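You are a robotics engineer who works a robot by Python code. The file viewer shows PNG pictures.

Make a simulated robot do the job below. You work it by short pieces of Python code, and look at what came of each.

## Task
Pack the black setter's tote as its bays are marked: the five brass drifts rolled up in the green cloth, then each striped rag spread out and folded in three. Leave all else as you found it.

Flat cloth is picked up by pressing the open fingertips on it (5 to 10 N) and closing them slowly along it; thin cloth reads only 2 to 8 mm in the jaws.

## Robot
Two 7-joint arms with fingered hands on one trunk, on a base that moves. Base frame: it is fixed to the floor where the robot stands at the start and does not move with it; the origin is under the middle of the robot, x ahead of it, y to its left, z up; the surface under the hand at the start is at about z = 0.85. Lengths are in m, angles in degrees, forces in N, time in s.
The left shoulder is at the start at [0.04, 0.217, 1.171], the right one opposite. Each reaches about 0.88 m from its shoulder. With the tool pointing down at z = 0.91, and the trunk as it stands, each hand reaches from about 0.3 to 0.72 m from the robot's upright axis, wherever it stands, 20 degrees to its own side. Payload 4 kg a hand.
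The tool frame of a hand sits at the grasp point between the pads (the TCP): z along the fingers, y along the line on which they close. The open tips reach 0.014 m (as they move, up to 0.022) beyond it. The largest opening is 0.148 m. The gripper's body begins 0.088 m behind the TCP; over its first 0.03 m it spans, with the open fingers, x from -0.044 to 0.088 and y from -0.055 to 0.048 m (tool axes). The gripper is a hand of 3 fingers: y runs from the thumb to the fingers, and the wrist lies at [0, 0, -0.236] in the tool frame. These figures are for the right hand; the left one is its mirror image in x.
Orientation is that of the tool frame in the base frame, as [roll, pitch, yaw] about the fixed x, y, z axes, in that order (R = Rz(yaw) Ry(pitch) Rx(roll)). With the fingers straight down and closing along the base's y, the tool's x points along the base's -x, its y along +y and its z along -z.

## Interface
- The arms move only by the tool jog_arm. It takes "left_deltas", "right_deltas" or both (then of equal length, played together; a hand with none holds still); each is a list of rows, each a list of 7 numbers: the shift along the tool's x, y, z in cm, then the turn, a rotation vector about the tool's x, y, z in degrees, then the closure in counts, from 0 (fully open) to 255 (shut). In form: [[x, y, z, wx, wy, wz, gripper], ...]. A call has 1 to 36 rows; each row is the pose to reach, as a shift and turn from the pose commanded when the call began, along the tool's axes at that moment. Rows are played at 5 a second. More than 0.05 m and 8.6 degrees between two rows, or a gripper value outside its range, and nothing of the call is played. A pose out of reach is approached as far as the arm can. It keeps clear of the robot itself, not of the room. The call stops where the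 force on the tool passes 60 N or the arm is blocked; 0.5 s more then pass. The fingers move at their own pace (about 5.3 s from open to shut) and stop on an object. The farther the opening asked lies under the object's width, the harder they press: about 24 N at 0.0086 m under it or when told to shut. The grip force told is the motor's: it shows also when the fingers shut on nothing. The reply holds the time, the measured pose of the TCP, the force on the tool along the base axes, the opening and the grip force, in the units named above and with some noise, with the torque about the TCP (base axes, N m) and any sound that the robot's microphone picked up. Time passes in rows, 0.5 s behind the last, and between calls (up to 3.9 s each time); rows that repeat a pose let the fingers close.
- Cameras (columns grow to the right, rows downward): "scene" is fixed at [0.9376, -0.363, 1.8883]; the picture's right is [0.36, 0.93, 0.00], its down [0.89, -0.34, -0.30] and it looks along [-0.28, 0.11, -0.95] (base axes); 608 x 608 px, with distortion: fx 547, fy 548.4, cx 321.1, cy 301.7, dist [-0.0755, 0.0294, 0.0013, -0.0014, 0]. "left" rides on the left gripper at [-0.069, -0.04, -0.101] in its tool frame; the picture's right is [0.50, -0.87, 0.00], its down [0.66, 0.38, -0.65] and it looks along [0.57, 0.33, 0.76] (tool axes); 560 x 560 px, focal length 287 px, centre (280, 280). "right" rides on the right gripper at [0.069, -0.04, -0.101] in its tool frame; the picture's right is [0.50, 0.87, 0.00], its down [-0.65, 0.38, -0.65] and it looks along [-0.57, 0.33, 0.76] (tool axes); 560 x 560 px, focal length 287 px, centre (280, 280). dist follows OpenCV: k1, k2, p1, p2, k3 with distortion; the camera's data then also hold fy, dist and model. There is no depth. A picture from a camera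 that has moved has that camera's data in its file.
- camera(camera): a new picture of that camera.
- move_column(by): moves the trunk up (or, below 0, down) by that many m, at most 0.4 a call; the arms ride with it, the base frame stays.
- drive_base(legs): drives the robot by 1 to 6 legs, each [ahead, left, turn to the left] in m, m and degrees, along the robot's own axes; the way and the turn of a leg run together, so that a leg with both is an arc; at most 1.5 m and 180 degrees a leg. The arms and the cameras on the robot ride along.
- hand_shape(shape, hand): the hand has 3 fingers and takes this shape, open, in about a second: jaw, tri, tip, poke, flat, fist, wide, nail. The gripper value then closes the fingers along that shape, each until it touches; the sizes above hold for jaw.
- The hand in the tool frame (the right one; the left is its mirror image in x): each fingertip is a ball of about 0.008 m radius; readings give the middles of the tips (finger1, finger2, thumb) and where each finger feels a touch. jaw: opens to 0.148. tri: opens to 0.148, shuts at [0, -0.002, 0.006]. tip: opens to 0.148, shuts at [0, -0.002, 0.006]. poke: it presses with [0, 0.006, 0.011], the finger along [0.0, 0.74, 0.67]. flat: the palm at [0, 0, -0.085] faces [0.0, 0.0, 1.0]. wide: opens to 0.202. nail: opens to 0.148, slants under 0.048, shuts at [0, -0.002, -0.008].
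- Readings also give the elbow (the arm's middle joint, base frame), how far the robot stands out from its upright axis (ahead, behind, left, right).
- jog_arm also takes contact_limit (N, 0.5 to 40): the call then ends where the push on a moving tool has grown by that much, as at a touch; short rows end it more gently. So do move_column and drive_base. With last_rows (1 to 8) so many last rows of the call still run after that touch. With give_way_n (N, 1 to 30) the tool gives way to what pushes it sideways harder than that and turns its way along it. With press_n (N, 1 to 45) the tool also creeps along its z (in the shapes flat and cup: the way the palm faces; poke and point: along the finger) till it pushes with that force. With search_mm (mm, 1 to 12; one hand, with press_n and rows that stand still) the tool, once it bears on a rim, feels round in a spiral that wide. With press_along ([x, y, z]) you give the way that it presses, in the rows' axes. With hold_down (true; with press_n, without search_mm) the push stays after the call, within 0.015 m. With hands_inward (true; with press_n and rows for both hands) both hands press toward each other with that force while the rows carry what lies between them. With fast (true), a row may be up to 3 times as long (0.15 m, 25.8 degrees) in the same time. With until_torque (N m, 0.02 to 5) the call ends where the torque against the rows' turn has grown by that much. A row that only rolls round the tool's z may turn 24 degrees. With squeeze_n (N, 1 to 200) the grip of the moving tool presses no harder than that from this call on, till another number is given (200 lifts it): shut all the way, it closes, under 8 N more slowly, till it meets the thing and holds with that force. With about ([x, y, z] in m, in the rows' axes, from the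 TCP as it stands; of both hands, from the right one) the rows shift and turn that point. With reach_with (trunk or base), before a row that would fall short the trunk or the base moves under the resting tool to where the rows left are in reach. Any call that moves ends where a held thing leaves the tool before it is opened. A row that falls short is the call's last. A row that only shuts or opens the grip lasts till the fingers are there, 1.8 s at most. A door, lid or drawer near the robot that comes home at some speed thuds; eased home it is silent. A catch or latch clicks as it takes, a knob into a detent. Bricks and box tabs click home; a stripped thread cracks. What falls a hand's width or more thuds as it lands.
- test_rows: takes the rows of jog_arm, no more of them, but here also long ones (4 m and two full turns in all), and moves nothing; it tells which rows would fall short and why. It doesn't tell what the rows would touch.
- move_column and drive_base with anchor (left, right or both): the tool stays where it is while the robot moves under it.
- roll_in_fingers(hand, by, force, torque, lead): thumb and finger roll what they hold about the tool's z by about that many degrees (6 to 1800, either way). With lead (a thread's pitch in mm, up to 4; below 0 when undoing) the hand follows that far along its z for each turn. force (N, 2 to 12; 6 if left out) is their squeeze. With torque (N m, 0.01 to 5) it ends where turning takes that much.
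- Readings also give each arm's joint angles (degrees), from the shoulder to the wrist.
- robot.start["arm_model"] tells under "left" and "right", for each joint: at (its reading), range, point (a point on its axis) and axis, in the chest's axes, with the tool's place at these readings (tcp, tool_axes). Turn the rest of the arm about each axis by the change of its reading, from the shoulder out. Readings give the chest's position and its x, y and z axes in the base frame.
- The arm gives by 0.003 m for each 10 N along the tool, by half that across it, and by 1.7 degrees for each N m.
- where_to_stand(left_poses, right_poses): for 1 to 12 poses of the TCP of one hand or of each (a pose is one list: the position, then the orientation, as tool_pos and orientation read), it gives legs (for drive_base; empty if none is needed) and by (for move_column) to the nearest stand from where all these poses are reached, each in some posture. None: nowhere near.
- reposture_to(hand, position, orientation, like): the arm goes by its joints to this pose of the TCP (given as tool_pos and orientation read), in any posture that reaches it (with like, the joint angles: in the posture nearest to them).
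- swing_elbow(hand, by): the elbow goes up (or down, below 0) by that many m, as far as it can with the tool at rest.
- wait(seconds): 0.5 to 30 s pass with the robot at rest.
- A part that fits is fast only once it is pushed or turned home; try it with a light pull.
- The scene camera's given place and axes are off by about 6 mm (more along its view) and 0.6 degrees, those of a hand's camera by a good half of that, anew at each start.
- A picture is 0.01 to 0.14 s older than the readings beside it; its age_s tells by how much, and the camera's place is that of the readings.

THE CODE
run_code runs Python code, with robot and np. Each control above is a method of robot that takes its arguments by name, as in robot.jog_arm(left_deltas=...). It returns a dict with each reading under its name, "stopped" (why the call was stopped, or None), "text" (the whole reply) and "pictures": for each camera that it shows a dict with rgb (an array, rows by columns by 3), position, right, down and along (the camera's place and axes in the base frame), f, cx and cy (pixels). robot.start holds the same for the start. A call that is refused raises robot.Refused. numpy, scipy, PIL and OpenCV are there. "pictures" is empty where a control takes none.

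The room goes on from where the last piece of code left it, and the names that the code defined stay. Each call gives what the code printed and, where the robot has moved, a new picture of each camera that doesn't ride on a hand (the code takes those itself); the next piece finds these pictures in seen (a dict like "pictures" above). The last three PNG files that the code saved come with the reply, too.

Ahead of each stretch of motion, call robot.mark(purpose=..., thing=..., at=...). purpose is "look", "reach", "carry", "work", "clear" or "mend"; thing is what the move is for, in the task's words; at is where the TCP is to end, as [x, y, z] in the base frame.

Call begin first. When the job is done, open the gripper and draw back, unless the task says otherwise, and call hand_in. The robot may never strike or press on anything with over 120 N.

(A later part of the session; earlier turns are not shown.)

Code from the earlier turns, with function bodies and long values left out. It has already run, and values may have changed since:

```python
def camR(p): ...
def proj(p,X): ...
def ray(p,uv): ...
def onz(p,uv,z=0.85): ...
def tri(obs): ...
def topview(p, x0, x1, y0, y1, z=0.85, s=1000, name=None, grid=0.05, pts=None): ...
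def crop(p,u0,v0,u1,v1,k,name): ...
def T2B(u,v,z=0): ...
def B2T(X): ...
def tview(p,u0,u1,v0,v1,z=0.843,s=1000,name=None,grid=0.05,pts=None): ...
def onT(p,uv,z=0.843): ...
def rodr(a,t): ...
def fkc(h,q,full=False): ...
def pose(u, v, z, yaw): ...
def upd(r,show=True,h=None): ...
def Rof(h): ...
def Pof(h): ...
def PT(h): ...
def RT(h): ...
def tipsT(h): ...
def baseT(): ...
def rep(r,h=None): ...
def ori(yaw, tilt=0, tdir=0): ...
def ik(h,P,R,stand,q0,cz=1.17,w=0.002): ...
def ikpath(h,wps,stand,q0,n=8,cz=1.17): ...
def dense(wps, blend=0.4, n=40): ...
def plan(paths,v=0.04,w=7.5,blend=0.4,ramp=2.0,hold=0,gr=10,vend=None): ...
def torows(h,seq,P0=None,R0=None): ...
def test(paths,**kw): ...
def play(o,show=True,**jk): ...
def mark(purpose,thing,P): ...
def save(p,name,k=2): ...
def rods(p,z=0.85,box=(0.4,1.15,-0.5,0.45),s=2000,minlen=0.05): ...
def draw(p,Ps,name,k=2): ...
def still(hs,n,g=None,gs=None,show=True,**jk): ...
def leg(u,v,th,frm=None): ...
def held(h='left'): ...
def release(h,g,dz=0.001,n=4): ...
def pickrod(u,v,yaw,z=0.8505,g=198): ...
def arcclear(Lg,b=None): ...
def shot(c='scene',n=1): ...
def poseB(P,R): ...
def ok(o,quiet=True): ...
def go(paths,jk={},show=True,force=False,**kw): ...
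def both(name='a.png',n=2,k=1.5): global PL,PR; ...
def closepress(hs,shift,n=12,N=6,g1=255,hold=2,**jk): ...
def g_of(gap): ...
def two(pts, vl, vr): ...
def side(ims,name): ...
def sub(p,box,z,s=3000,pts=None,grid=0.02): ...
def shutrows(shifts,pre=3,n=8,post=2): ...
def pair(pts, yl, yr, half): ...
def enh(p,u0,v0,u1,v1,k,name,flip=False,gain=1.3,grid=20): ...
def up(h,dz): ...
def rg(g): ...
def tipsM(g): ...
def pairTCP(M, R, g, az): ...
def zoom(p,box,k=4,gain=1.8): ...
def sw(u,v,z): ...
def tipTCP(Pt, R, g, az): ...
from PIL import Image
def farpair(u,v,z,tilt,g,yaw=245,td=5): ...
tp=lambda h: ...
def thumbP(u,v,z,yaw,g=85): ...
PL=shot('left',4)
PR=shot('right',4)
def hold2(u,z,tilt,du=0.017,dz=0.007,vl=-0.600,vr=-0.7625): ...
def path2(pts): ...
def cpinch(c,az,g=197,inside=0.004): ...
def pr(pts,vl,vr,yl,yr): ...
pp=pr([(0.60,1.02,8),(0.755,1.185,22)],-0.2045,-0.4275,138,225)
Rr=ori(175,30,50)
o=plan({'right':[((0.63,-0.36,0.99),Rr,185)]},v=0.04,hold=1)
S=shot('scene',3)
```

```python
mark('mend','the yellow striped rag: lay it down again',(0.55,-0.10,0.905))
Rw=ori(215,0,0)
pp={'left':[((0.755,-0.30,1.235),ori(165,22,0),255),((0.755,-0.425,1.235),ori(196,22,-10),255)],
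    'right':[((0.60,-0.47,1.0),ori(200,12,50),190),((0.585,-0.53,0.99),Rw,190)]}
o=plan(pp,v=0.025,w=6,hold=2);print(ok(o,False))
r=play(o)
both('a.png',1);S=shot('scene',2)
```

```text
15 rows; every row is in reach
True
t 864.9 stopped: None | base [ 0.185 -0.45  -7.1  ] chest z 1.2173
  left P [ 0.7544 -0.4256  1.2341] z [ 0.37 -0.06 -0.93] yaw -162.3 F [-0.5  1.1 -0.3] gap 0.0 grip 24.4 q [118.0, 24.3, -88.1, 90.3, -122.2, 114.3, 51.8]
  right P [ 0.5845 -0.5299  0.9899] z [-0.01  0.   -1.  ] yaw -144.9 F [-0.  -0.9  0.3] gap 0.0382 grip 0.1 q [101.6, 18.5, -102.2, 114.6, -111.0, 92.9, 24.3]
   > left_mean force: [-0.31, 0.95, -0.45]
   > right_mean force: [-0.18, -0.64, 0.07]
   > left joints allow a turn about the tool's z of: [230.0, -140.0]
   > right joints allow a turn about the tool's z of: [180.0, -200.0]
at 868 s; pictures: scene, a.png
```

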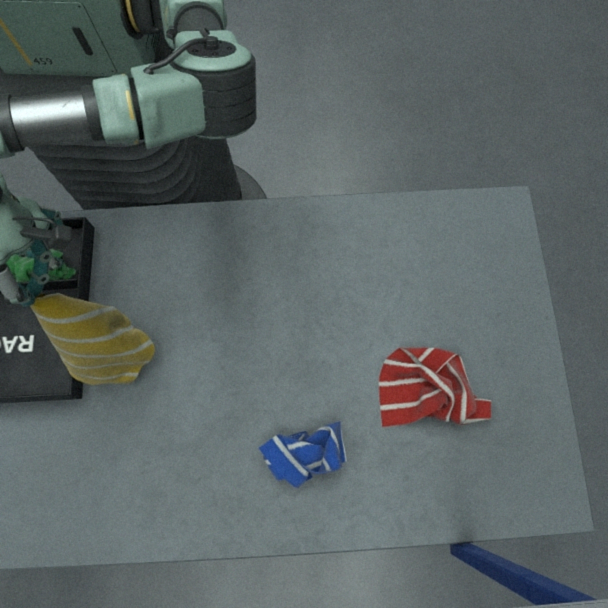

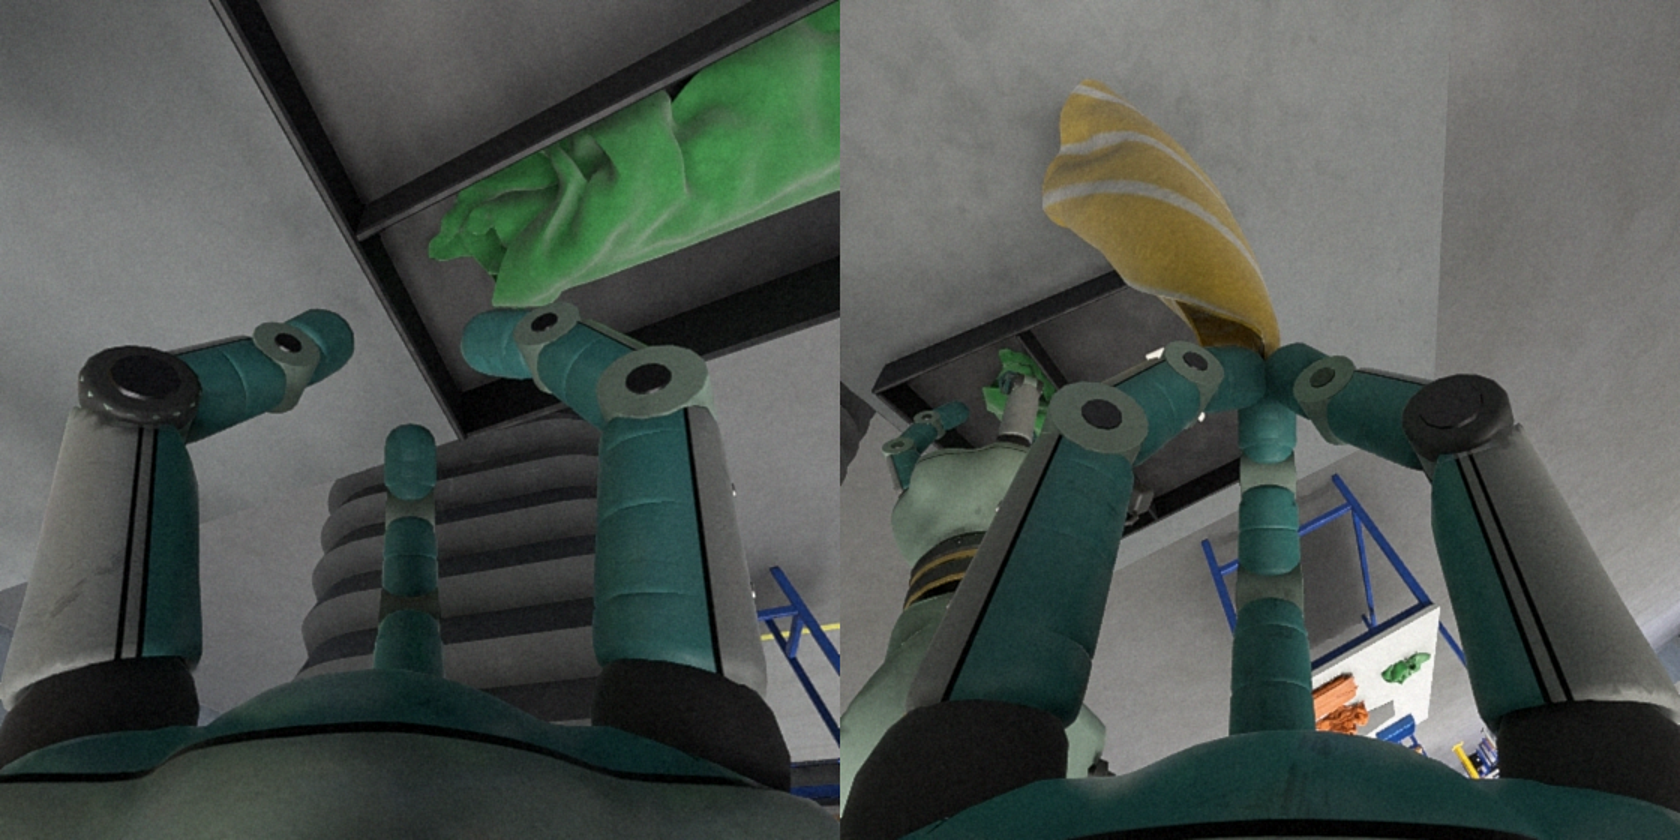

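```python
pp={'left':[((0.735,-0.39,1.19),ori(196,20,-15),255),((0.63,-0.225,1.02),ori(185,10,-30),255),((0.575,-0.135,0.925),ori(162,3,-30),255),((0.55,-0.10,0.90),ori(148),255)]}
o=plan(pp,v=0.03,w=6,hold=2);print(ok(o,False))
r=play(o)
both('a.png',1);S=shot('scene',4)
tview(S,0.44,1.0,-0.6,0.1,z=0.853,s=1700,name='t.png')
```

```text
22 rows; every row is in reach
True
t 874.0 stopped: None | base [ 0.185 -0.45  -7.1  ] chest z 1.2173
  left P [ 0.5499 -0.099   0.9005] z [ 0. -0. -1.] yaw 148.0 F [0.1 0.4 0.7] gap 0.0 grip 23.5 q [86.7, 83.1, -104.2, 130.7, -129.5, 91.8, -3.1]
   > left_mean force: [0.07, 0.21, 0.55]
   > right_mean force: [-0.3, -0.69, 0.09]
   > left joints allow a turn about the tool's z of: [170.0, -170.0]
at 874 s; pictures: scene, a.png, t.png
```

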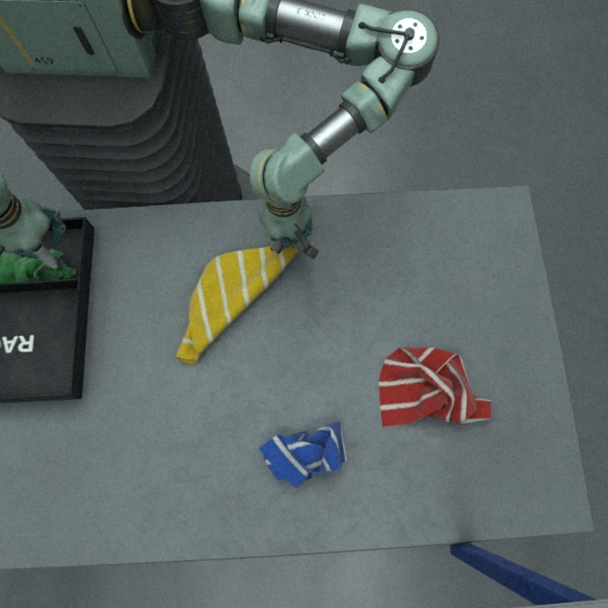

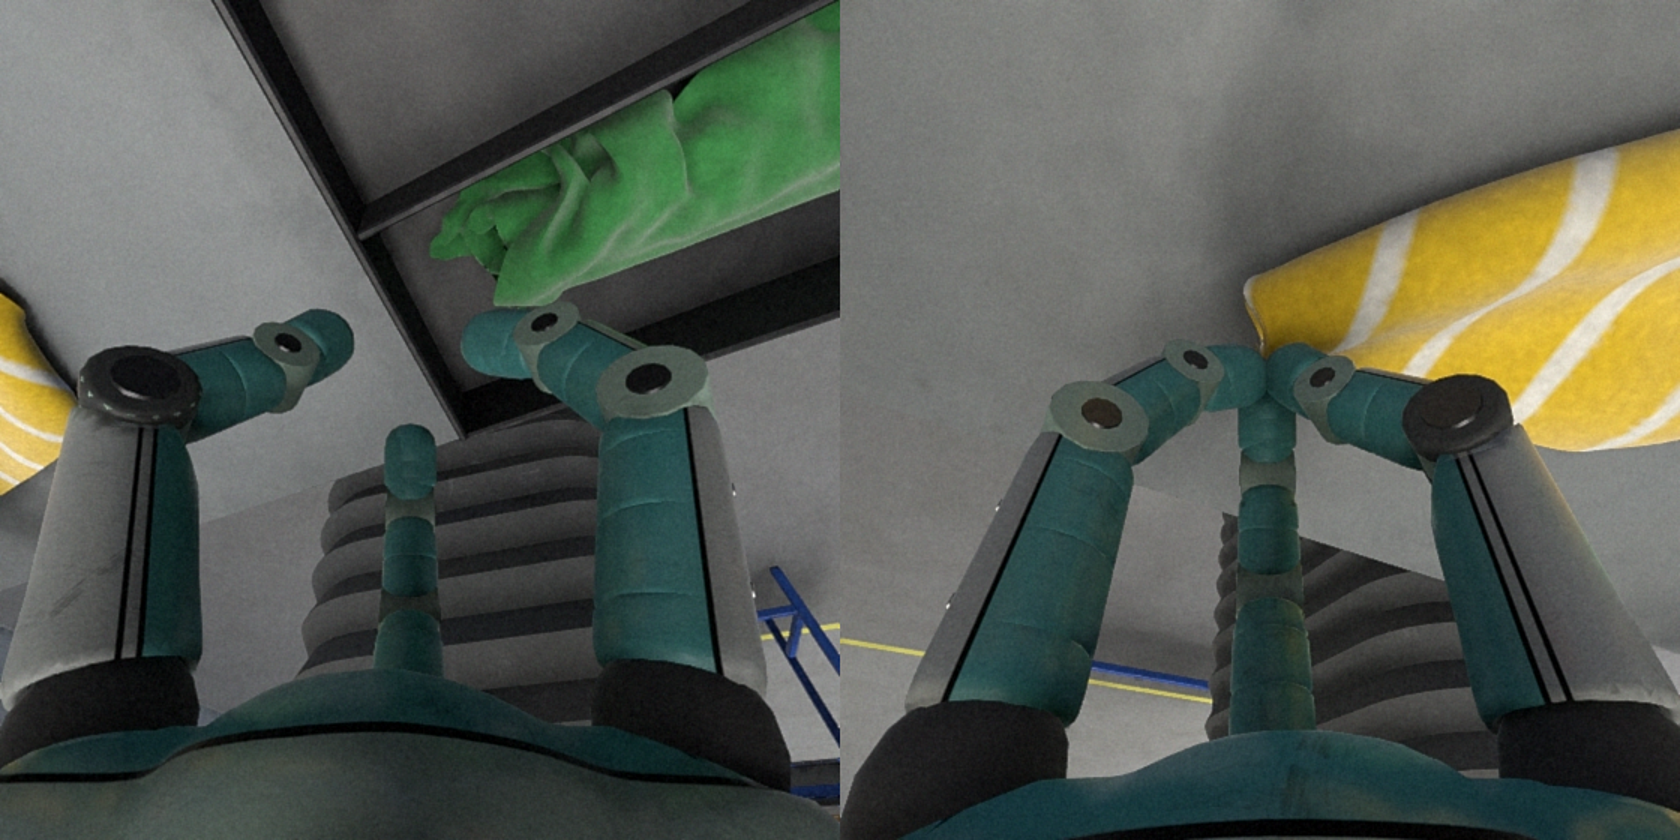

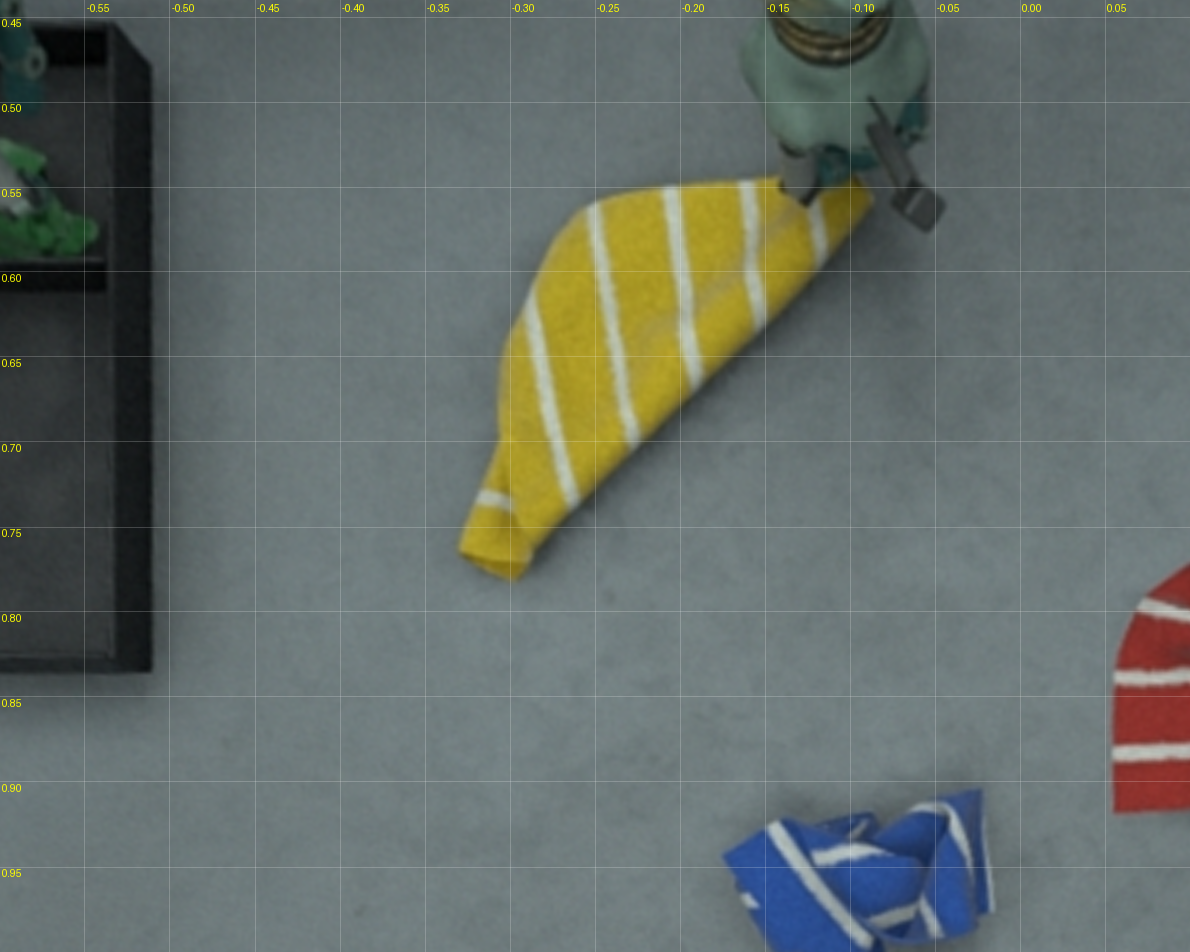

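```python
S=shot('scene',10);both('a.png',4)
side([zoom(S,(165,230,315,380),6,1.2),zoom(PL,(260,70,560,330),3,1.1)],'a.png')
```

```text
at 874 s; pictures: a.png
```

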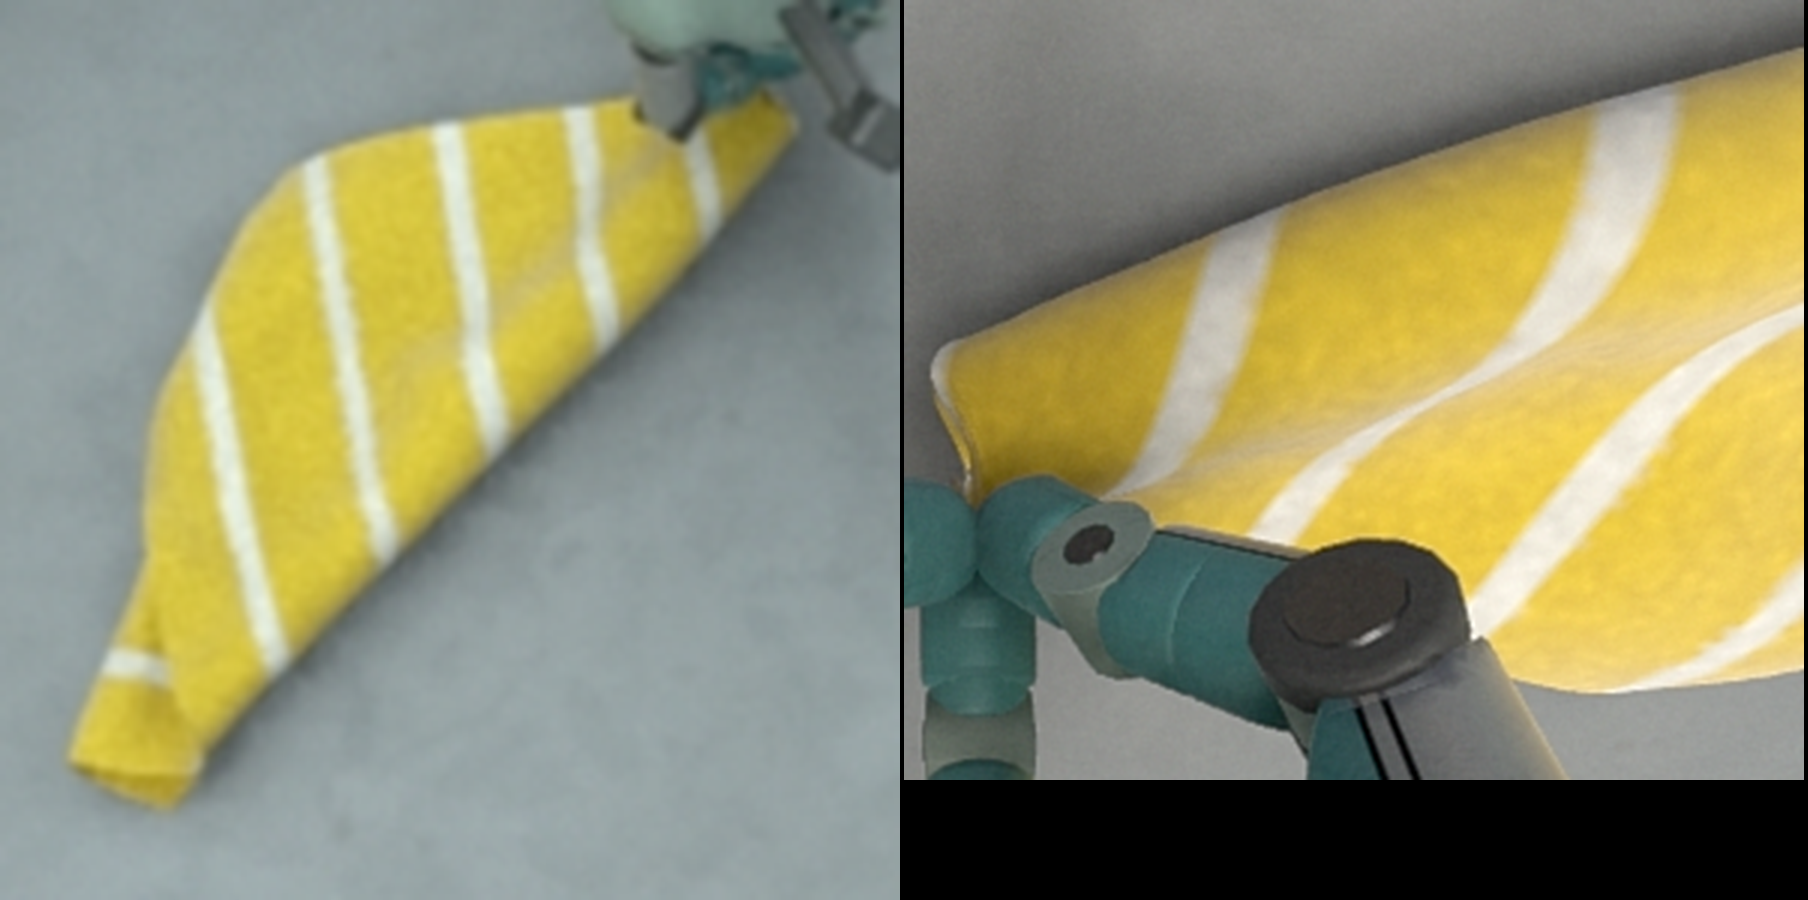

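```python
mark('mend','the yellow striped rag: draw the tucked corner out',(0.605,-0.262,0.868))
R_=ori(250)
o=plan({'right':[((0.595,-0.42,0.965),ori(230),195),((0.603,-0.28,0.925),R_,197),((0.605,-0.262,0.90),R_,197)]},v=0.04);print(ok(o,False))
r=play(o)
both('a.png',3)
```

```text
10 rows; right hand would fall short: row 10 (row 10: joint 2 at its end (1 is at the shoulder); short by 0.005 m and 0.0 degrees; no clear posture reaches the last pose from here; it does with the base 0.071 m ahead and 0.071 to the left; it does with the tool turned by [12.0, -9.0, 0.0] degrees about the base axes; with reach_with the robot looks for a place from which the rows are in reach)
False
t 877.7 stopped: None | base [ 0.185 -0.45  -7.1  ] chest z 1.2192
  right P [ 0.6056 -0.2664  0.9033] z [ 0.  0. -1.] yaw -110.0 F [ 0.  -0.7  0.3] gap 0.0335 grip 0.0 q [77.2, -22.7, -89.8, 67.1, -138.4, 109.3, -22.4]
   > right hand out of reach, approached as far as the arm can: row 10 (row 10: joint 2 at its end (1 is at the shoulder); short by 0.005 m and 0.0 degrees)
   > right joints allow a turn about the tool's z of: [200.0, -150.0]
at 878 s; pictures: scene, a.png
```

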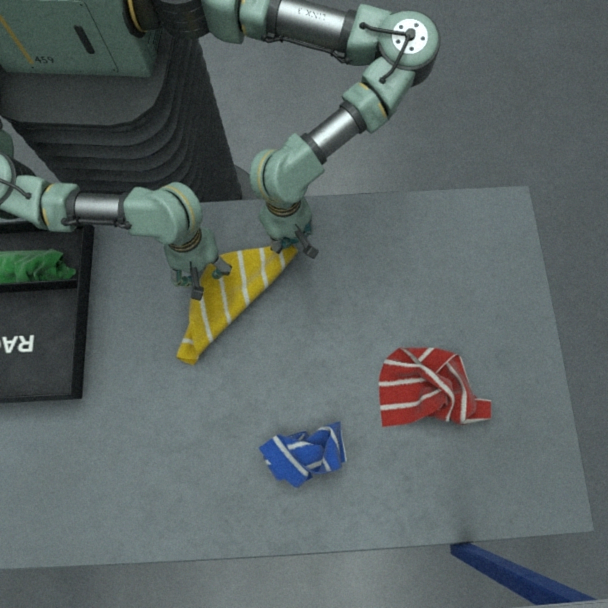

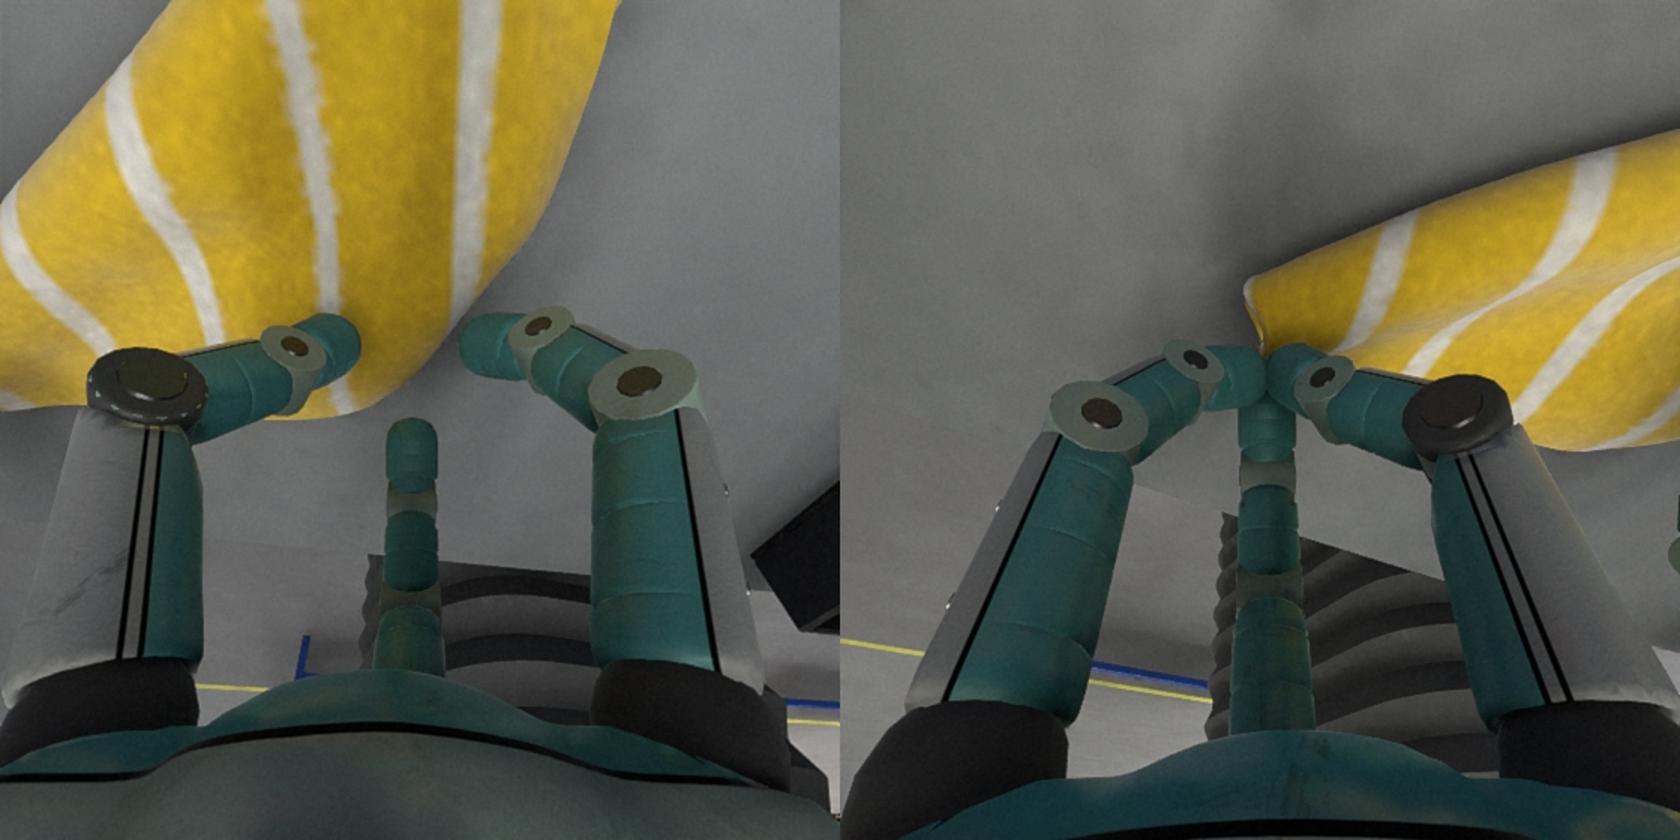

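```python
L=leg(0.185,-0.32,0);print(L,arcclear(L))
r=upd(robot.drive_base(legs=[L],anchor='both'))
o=plan({'right':[((0.605,-0.262,0.873),R_,197)]},v=0.015,ramp=1.5);print(ok(o,False))
```

```text
[-0.008124532211933712, 0.1299415250180875, 7.100000000000001] [0.029 0.029 0.029 0.03  0.031 0.032 0.033 0.034 0.036 0.037 0.039]
t 880.9 stopped: None | base [ 0.188 -0.319 -0.   ] chest z 1.219
  left P [ 0.5503 -0.0999  0.9013] z [-0.  0. -1.] yaw 148.0 F [-0.3  1.   0.8] gap 0.0 grip 24.0 q [86.1, 51.5, -103.0, 131.6, -131.8, 95.5, 20.9]
  right P [ 0.6047 -0.2673  0.904 ] z [ 0.01 -0.   -1.  ] yaw -110.2 F [-0.2 -0.7  0.1] gap 0.0335 grip 0.0 q [77.1, 6.4, -88.7, 99.9, -139.9, 112.3, -13.6]
4 rows; every row is in reach
True
at 881 s; pictures: scene
```

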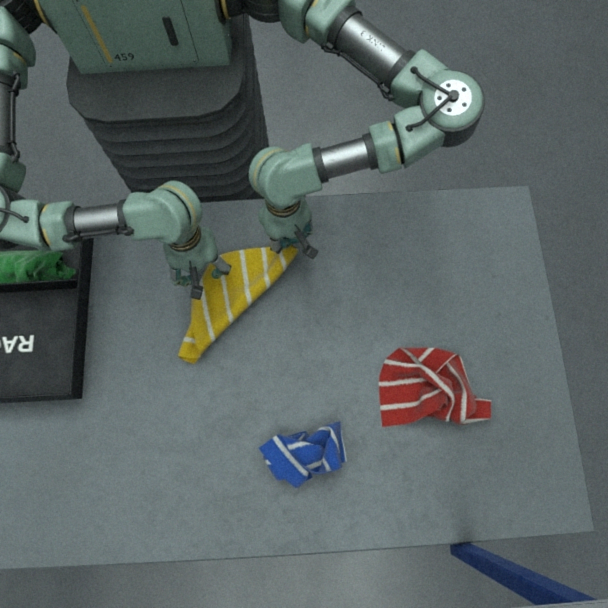

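```python
r=play(o,show=False);print(r['stopped'])
r=play(shutrows({'right':(0,0,0)},pre=3,n=7),press_n=6)
both('b.png',1)
if not r['stopped']:
    P=PT('right')
    r=go({'right':[(P+[0.0,0.004,0.06],R_,255)]},v=0.015,ramp=1.5,hold=1)
both('a.png',2)
```

```text
None
t 886.2 stopped: None | base [ 0.188 -0.319 -0.   ] chest z 1.219
  right P [ 0.6055 -0.2621  0.8664] z [ 0.01  0.   -1.  ] yaw -110.2 F [ 0.6 -1.5  6.1] gap 0.0077 grip 24.1 q [73.5, 5.4, -90.9, 96.8, -141.9, 108.6, -13.2]
   > left_mean force: [-0.02, 0.61, 0.51]
   > right_mean force: [0.06, -1.2, 4.45]
   > right joints allow a turn about the tool's z of: [200.0, -170.0]
t 887.9 stopped: None | base [ 0.188 -0.319 -0.   ] chest z 1.2189
  right P [ 0.6058 -0.2582  0.9244] z [-0. -0. -1.] yaw -109.7 F [ 0.3 -0.6 -0.1] gap 0.0075 grip 24.1 q [79.9, 4.9, -88.3, 98.6, -136.8, 112.8, -14.0]
   > right joints allow a turn about the tool's z of: [200.0, -170.0]
at 888 s; pictures: scene, b.png, a.png
```

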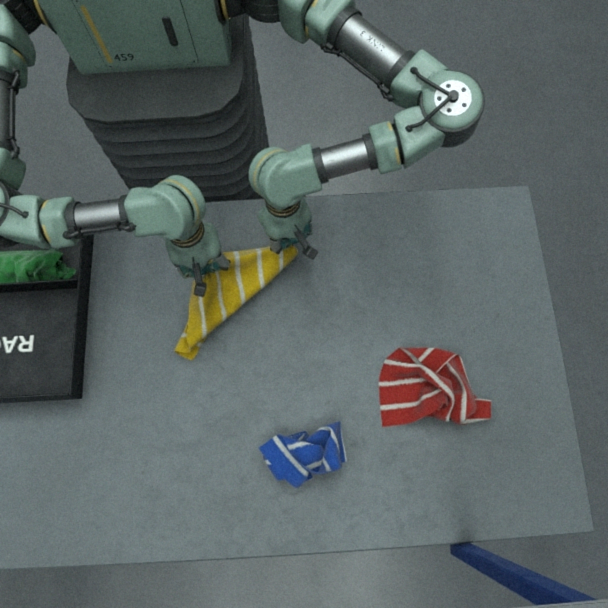

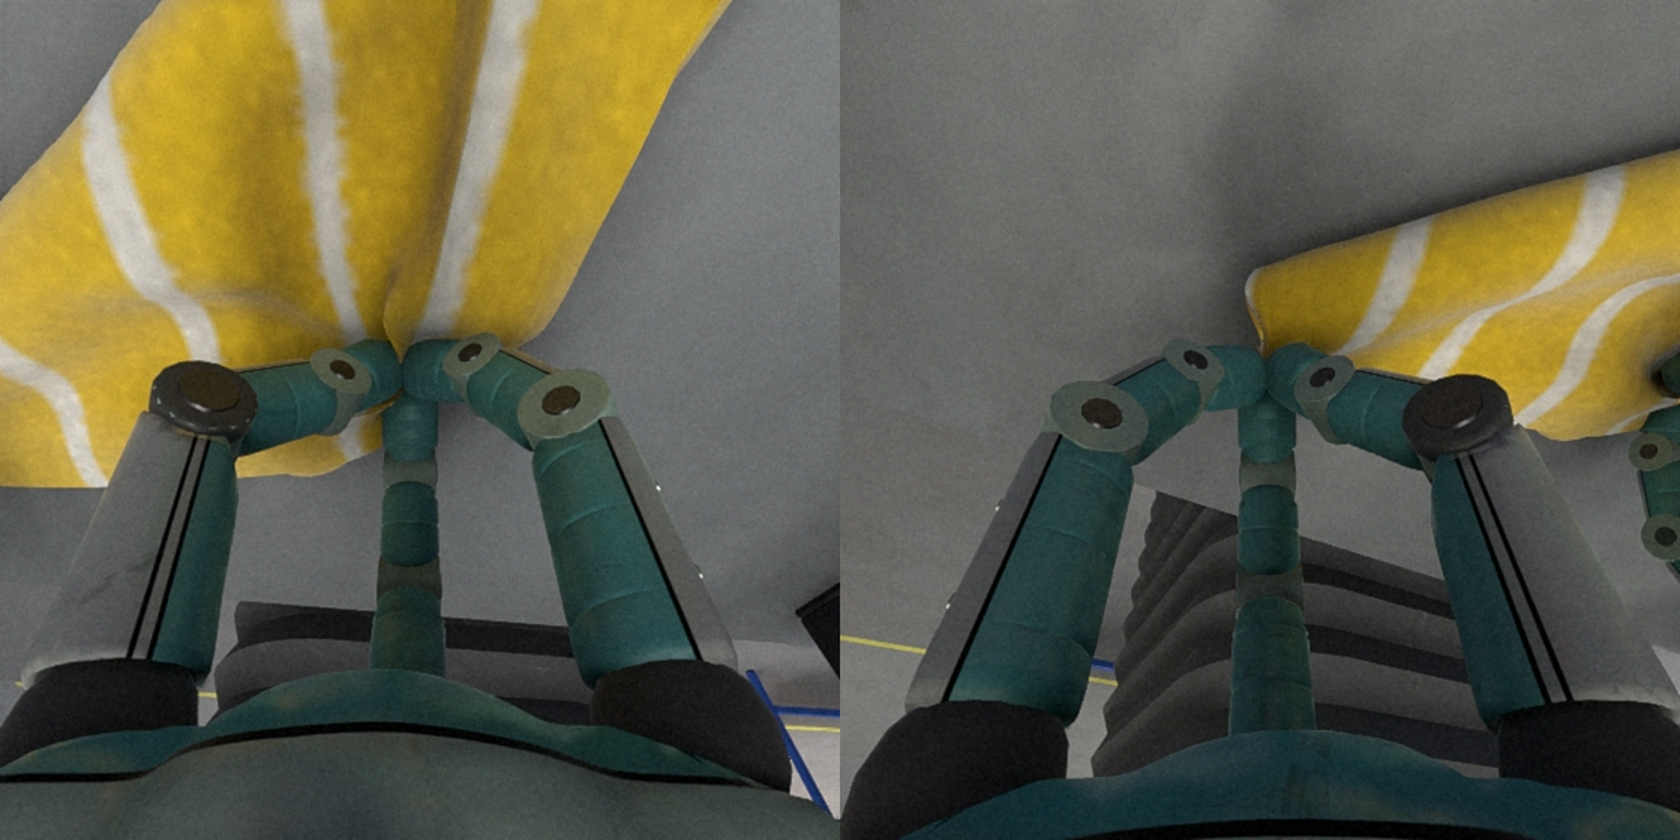

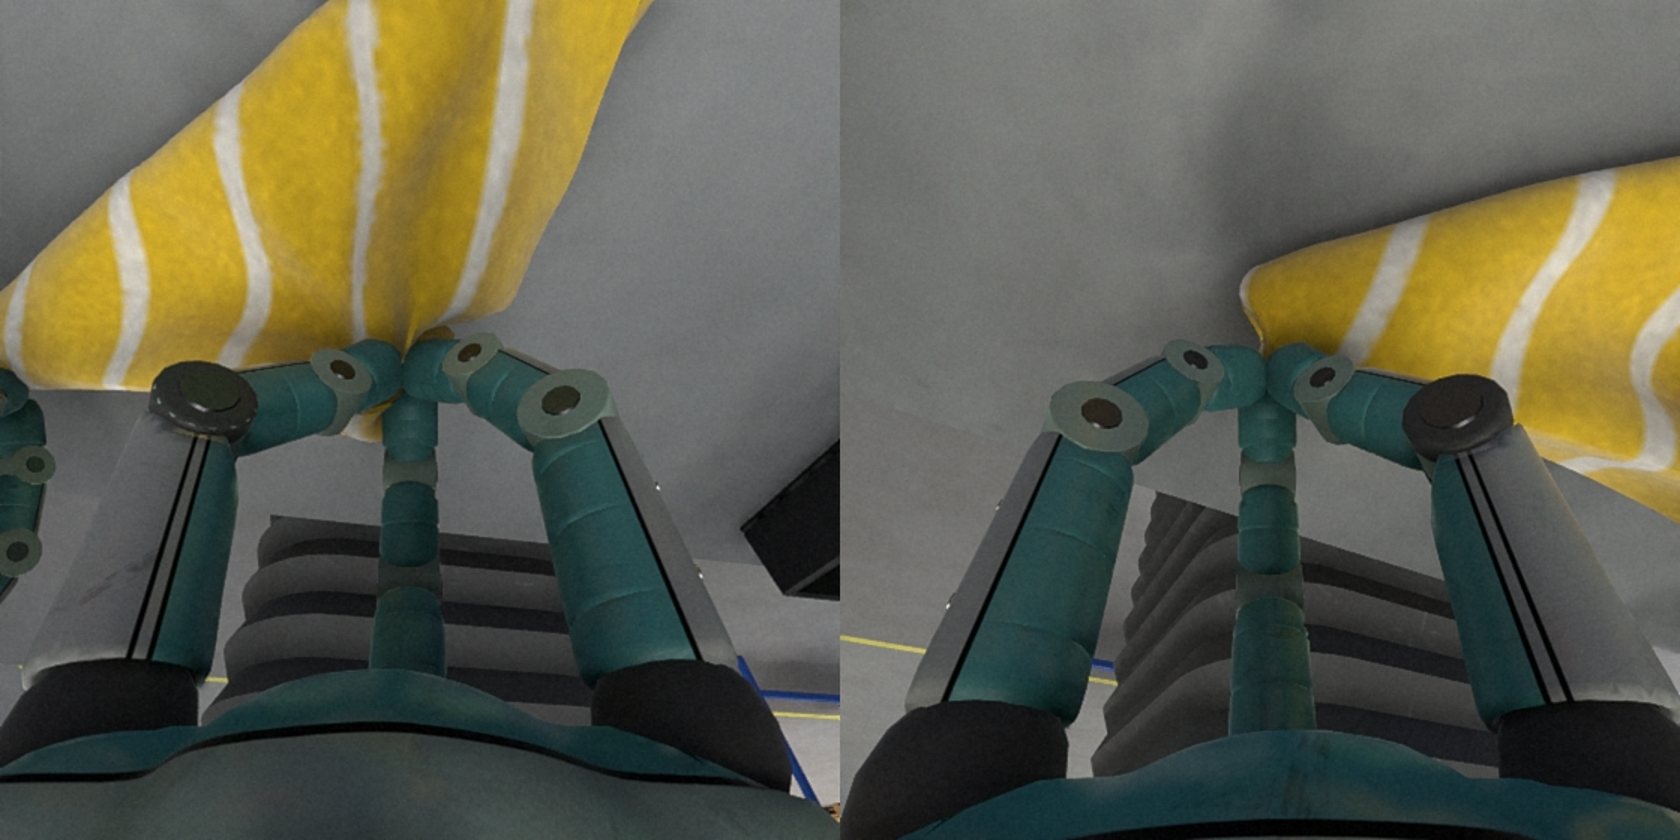

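```python
mark('work','the yellow striped rag: hang it out',(0.56,-0.362,1.15))
pp={'left':[((0.555,-0.135,1.02),ori(145,3,0),255),((0.56,-0.195,1.18),ori(140,8,0),255)],
    'right':[((0.59,-0.30,1.02),ori(250,3,0),255),((0.56,-0.362,1.15),ori(245,8,0),255)]}
o=plan(pp,v=0.03,hold=2)
if ok(o,False):
    r=play(o)
    both('a.png',1);S=shot('scene',2)
    Image.fromarray(zoom(S,(60,140,320,400),4,1.2)).save('z.png')
```

```text
14 rows; every row is in reach
t 891.6 stopped: None | base [ 0.188 -0.319 -0.   ] chest z 1.2183
  left P [ 0.5594 -0.1957  1.1802] z [ 0.14  0.   -0.99] yaw 139.8 F [ 0.2  0.3 -0.1] gap 0.0 grip 23.7 q [118.9, 34.8, -83.6, 123.7, -105.1, 117.2, 11.7]
  right P [ 0.5602 -0.3626  1.1504] z [ 0.13 -0.   -0.99] yaw -114.7 F [ 0.1 -0.9 -0.2] gap 0.0077 grip 24.4 q [103.9, 18.9, -71.5, 119.8, -122.9, 132.2, -9.8]
   > left_mean force: [0.08, 0.32, 0.03]
   > right_mean force: [-0.02, -1.05, -0.07]
   > left joints allow a turn about the tool's z of: [180.0, -180.0]
   > right joints allow a turn about the tool's z of: [200.0, -170.0]
at 894 s; pictures: scene, a.png, z.png
```

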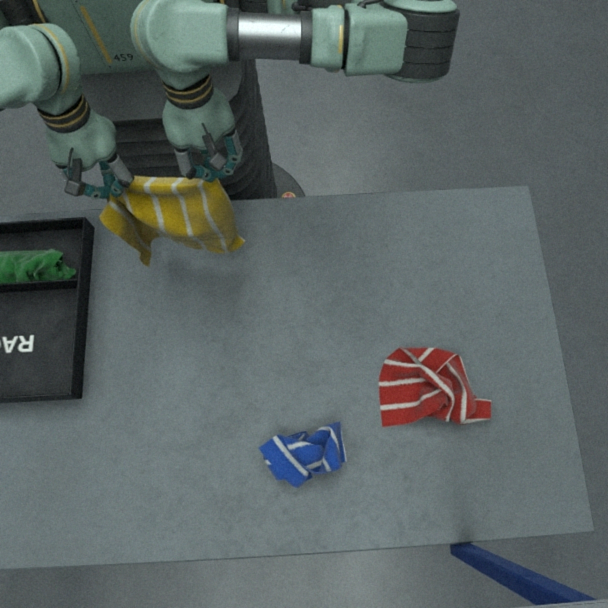

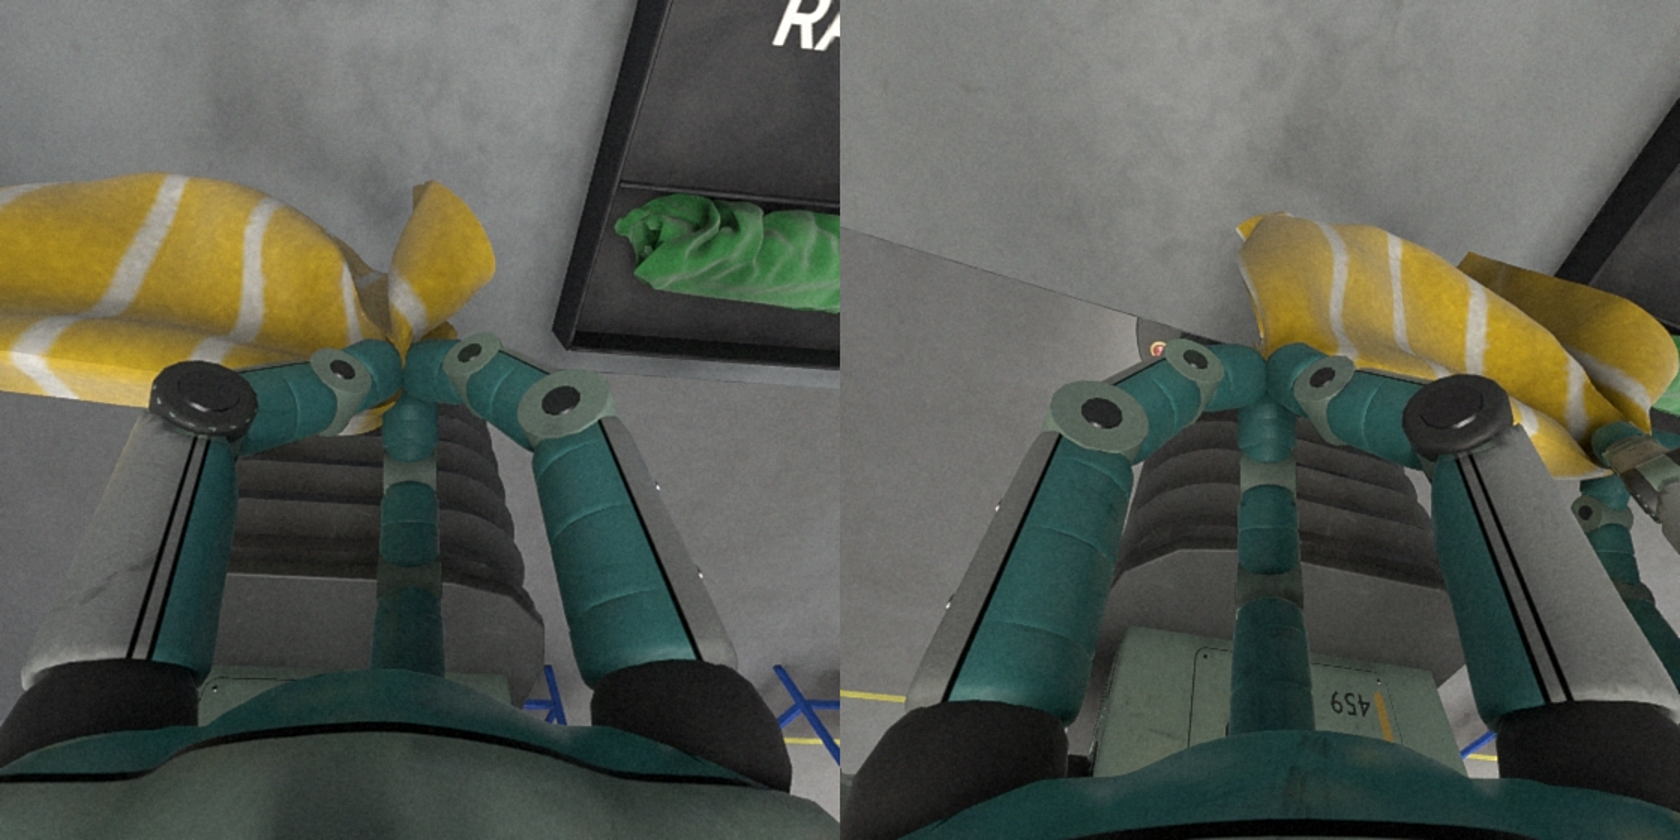

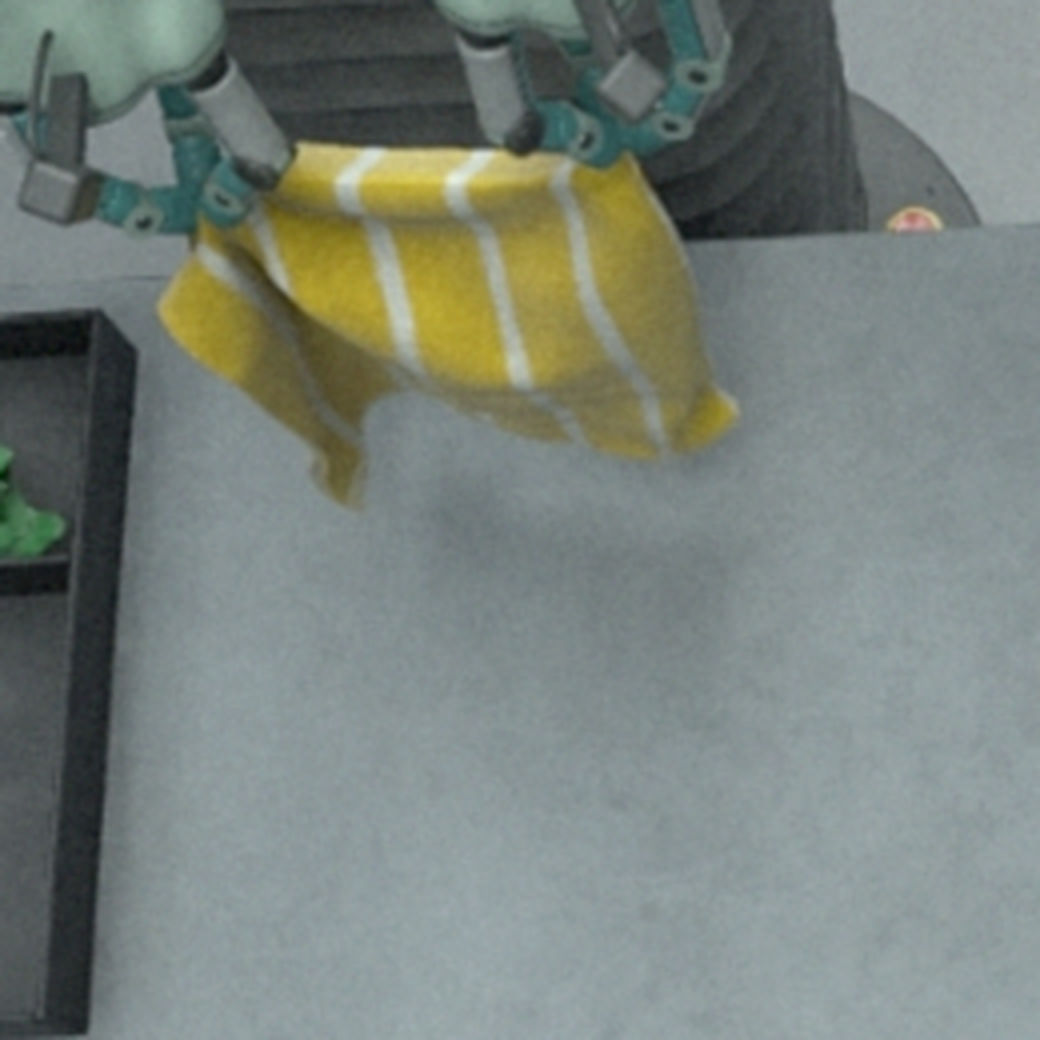

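```python
mark('work','the yellow striped rag: lay it out flat',(0.775,-0.365,0.885))
pp={'left':[((0.535,-0.195,1.165),ori(125,0,0),255)],
    'right':[((0.535,-0.364,1.13),ori(200,0,0),255)]}
o=plan(pp,v=0.02,w=7,hold=2)
if ok(o,False):
    r=play(o)
    both('a.png',1);S=shot('scene',2)
    Image.fromarray(zoom(S,(60,140,320,400),4,1.2)).save('z.png')
```

```text
11 rows; every row is in reach
t 896.9 stopped: None | base [ 0.188 -0.319 -0.   ] chest z 1.2183
  left P [ 0.5351 -0.1942  1.1645] z [ 0. -0. -1.] yaw 125.0 F [0.  0.2 0.2] gap 0.0 grip 24.0 q [116.5, 35.2, -83.7, 124.0, -99.5, 116.7, -2.6]
  right P [ 0.5353 -0.363   1.1294] z [ 0.01  0.   -1.  ] yaw -160.1 F [ 0.2 -0.6  0.3] gap 0.0077 grip 24.6 q [96.3, 17.5, -66.3, 120.8, -124.7, 139.0, 34.3]
   > left_mean force: [0.24, 0.33, 0.36]
   > right_mean force: [0.25, -0.64, 0.5]
   > left joints allow a turn about the tool's z of: [170.0, -180.0]
   > right joints allow a turn about the tool's z of: [150.0, -210.0]
at 898 s; pictures: scene, a.png, z.png
```

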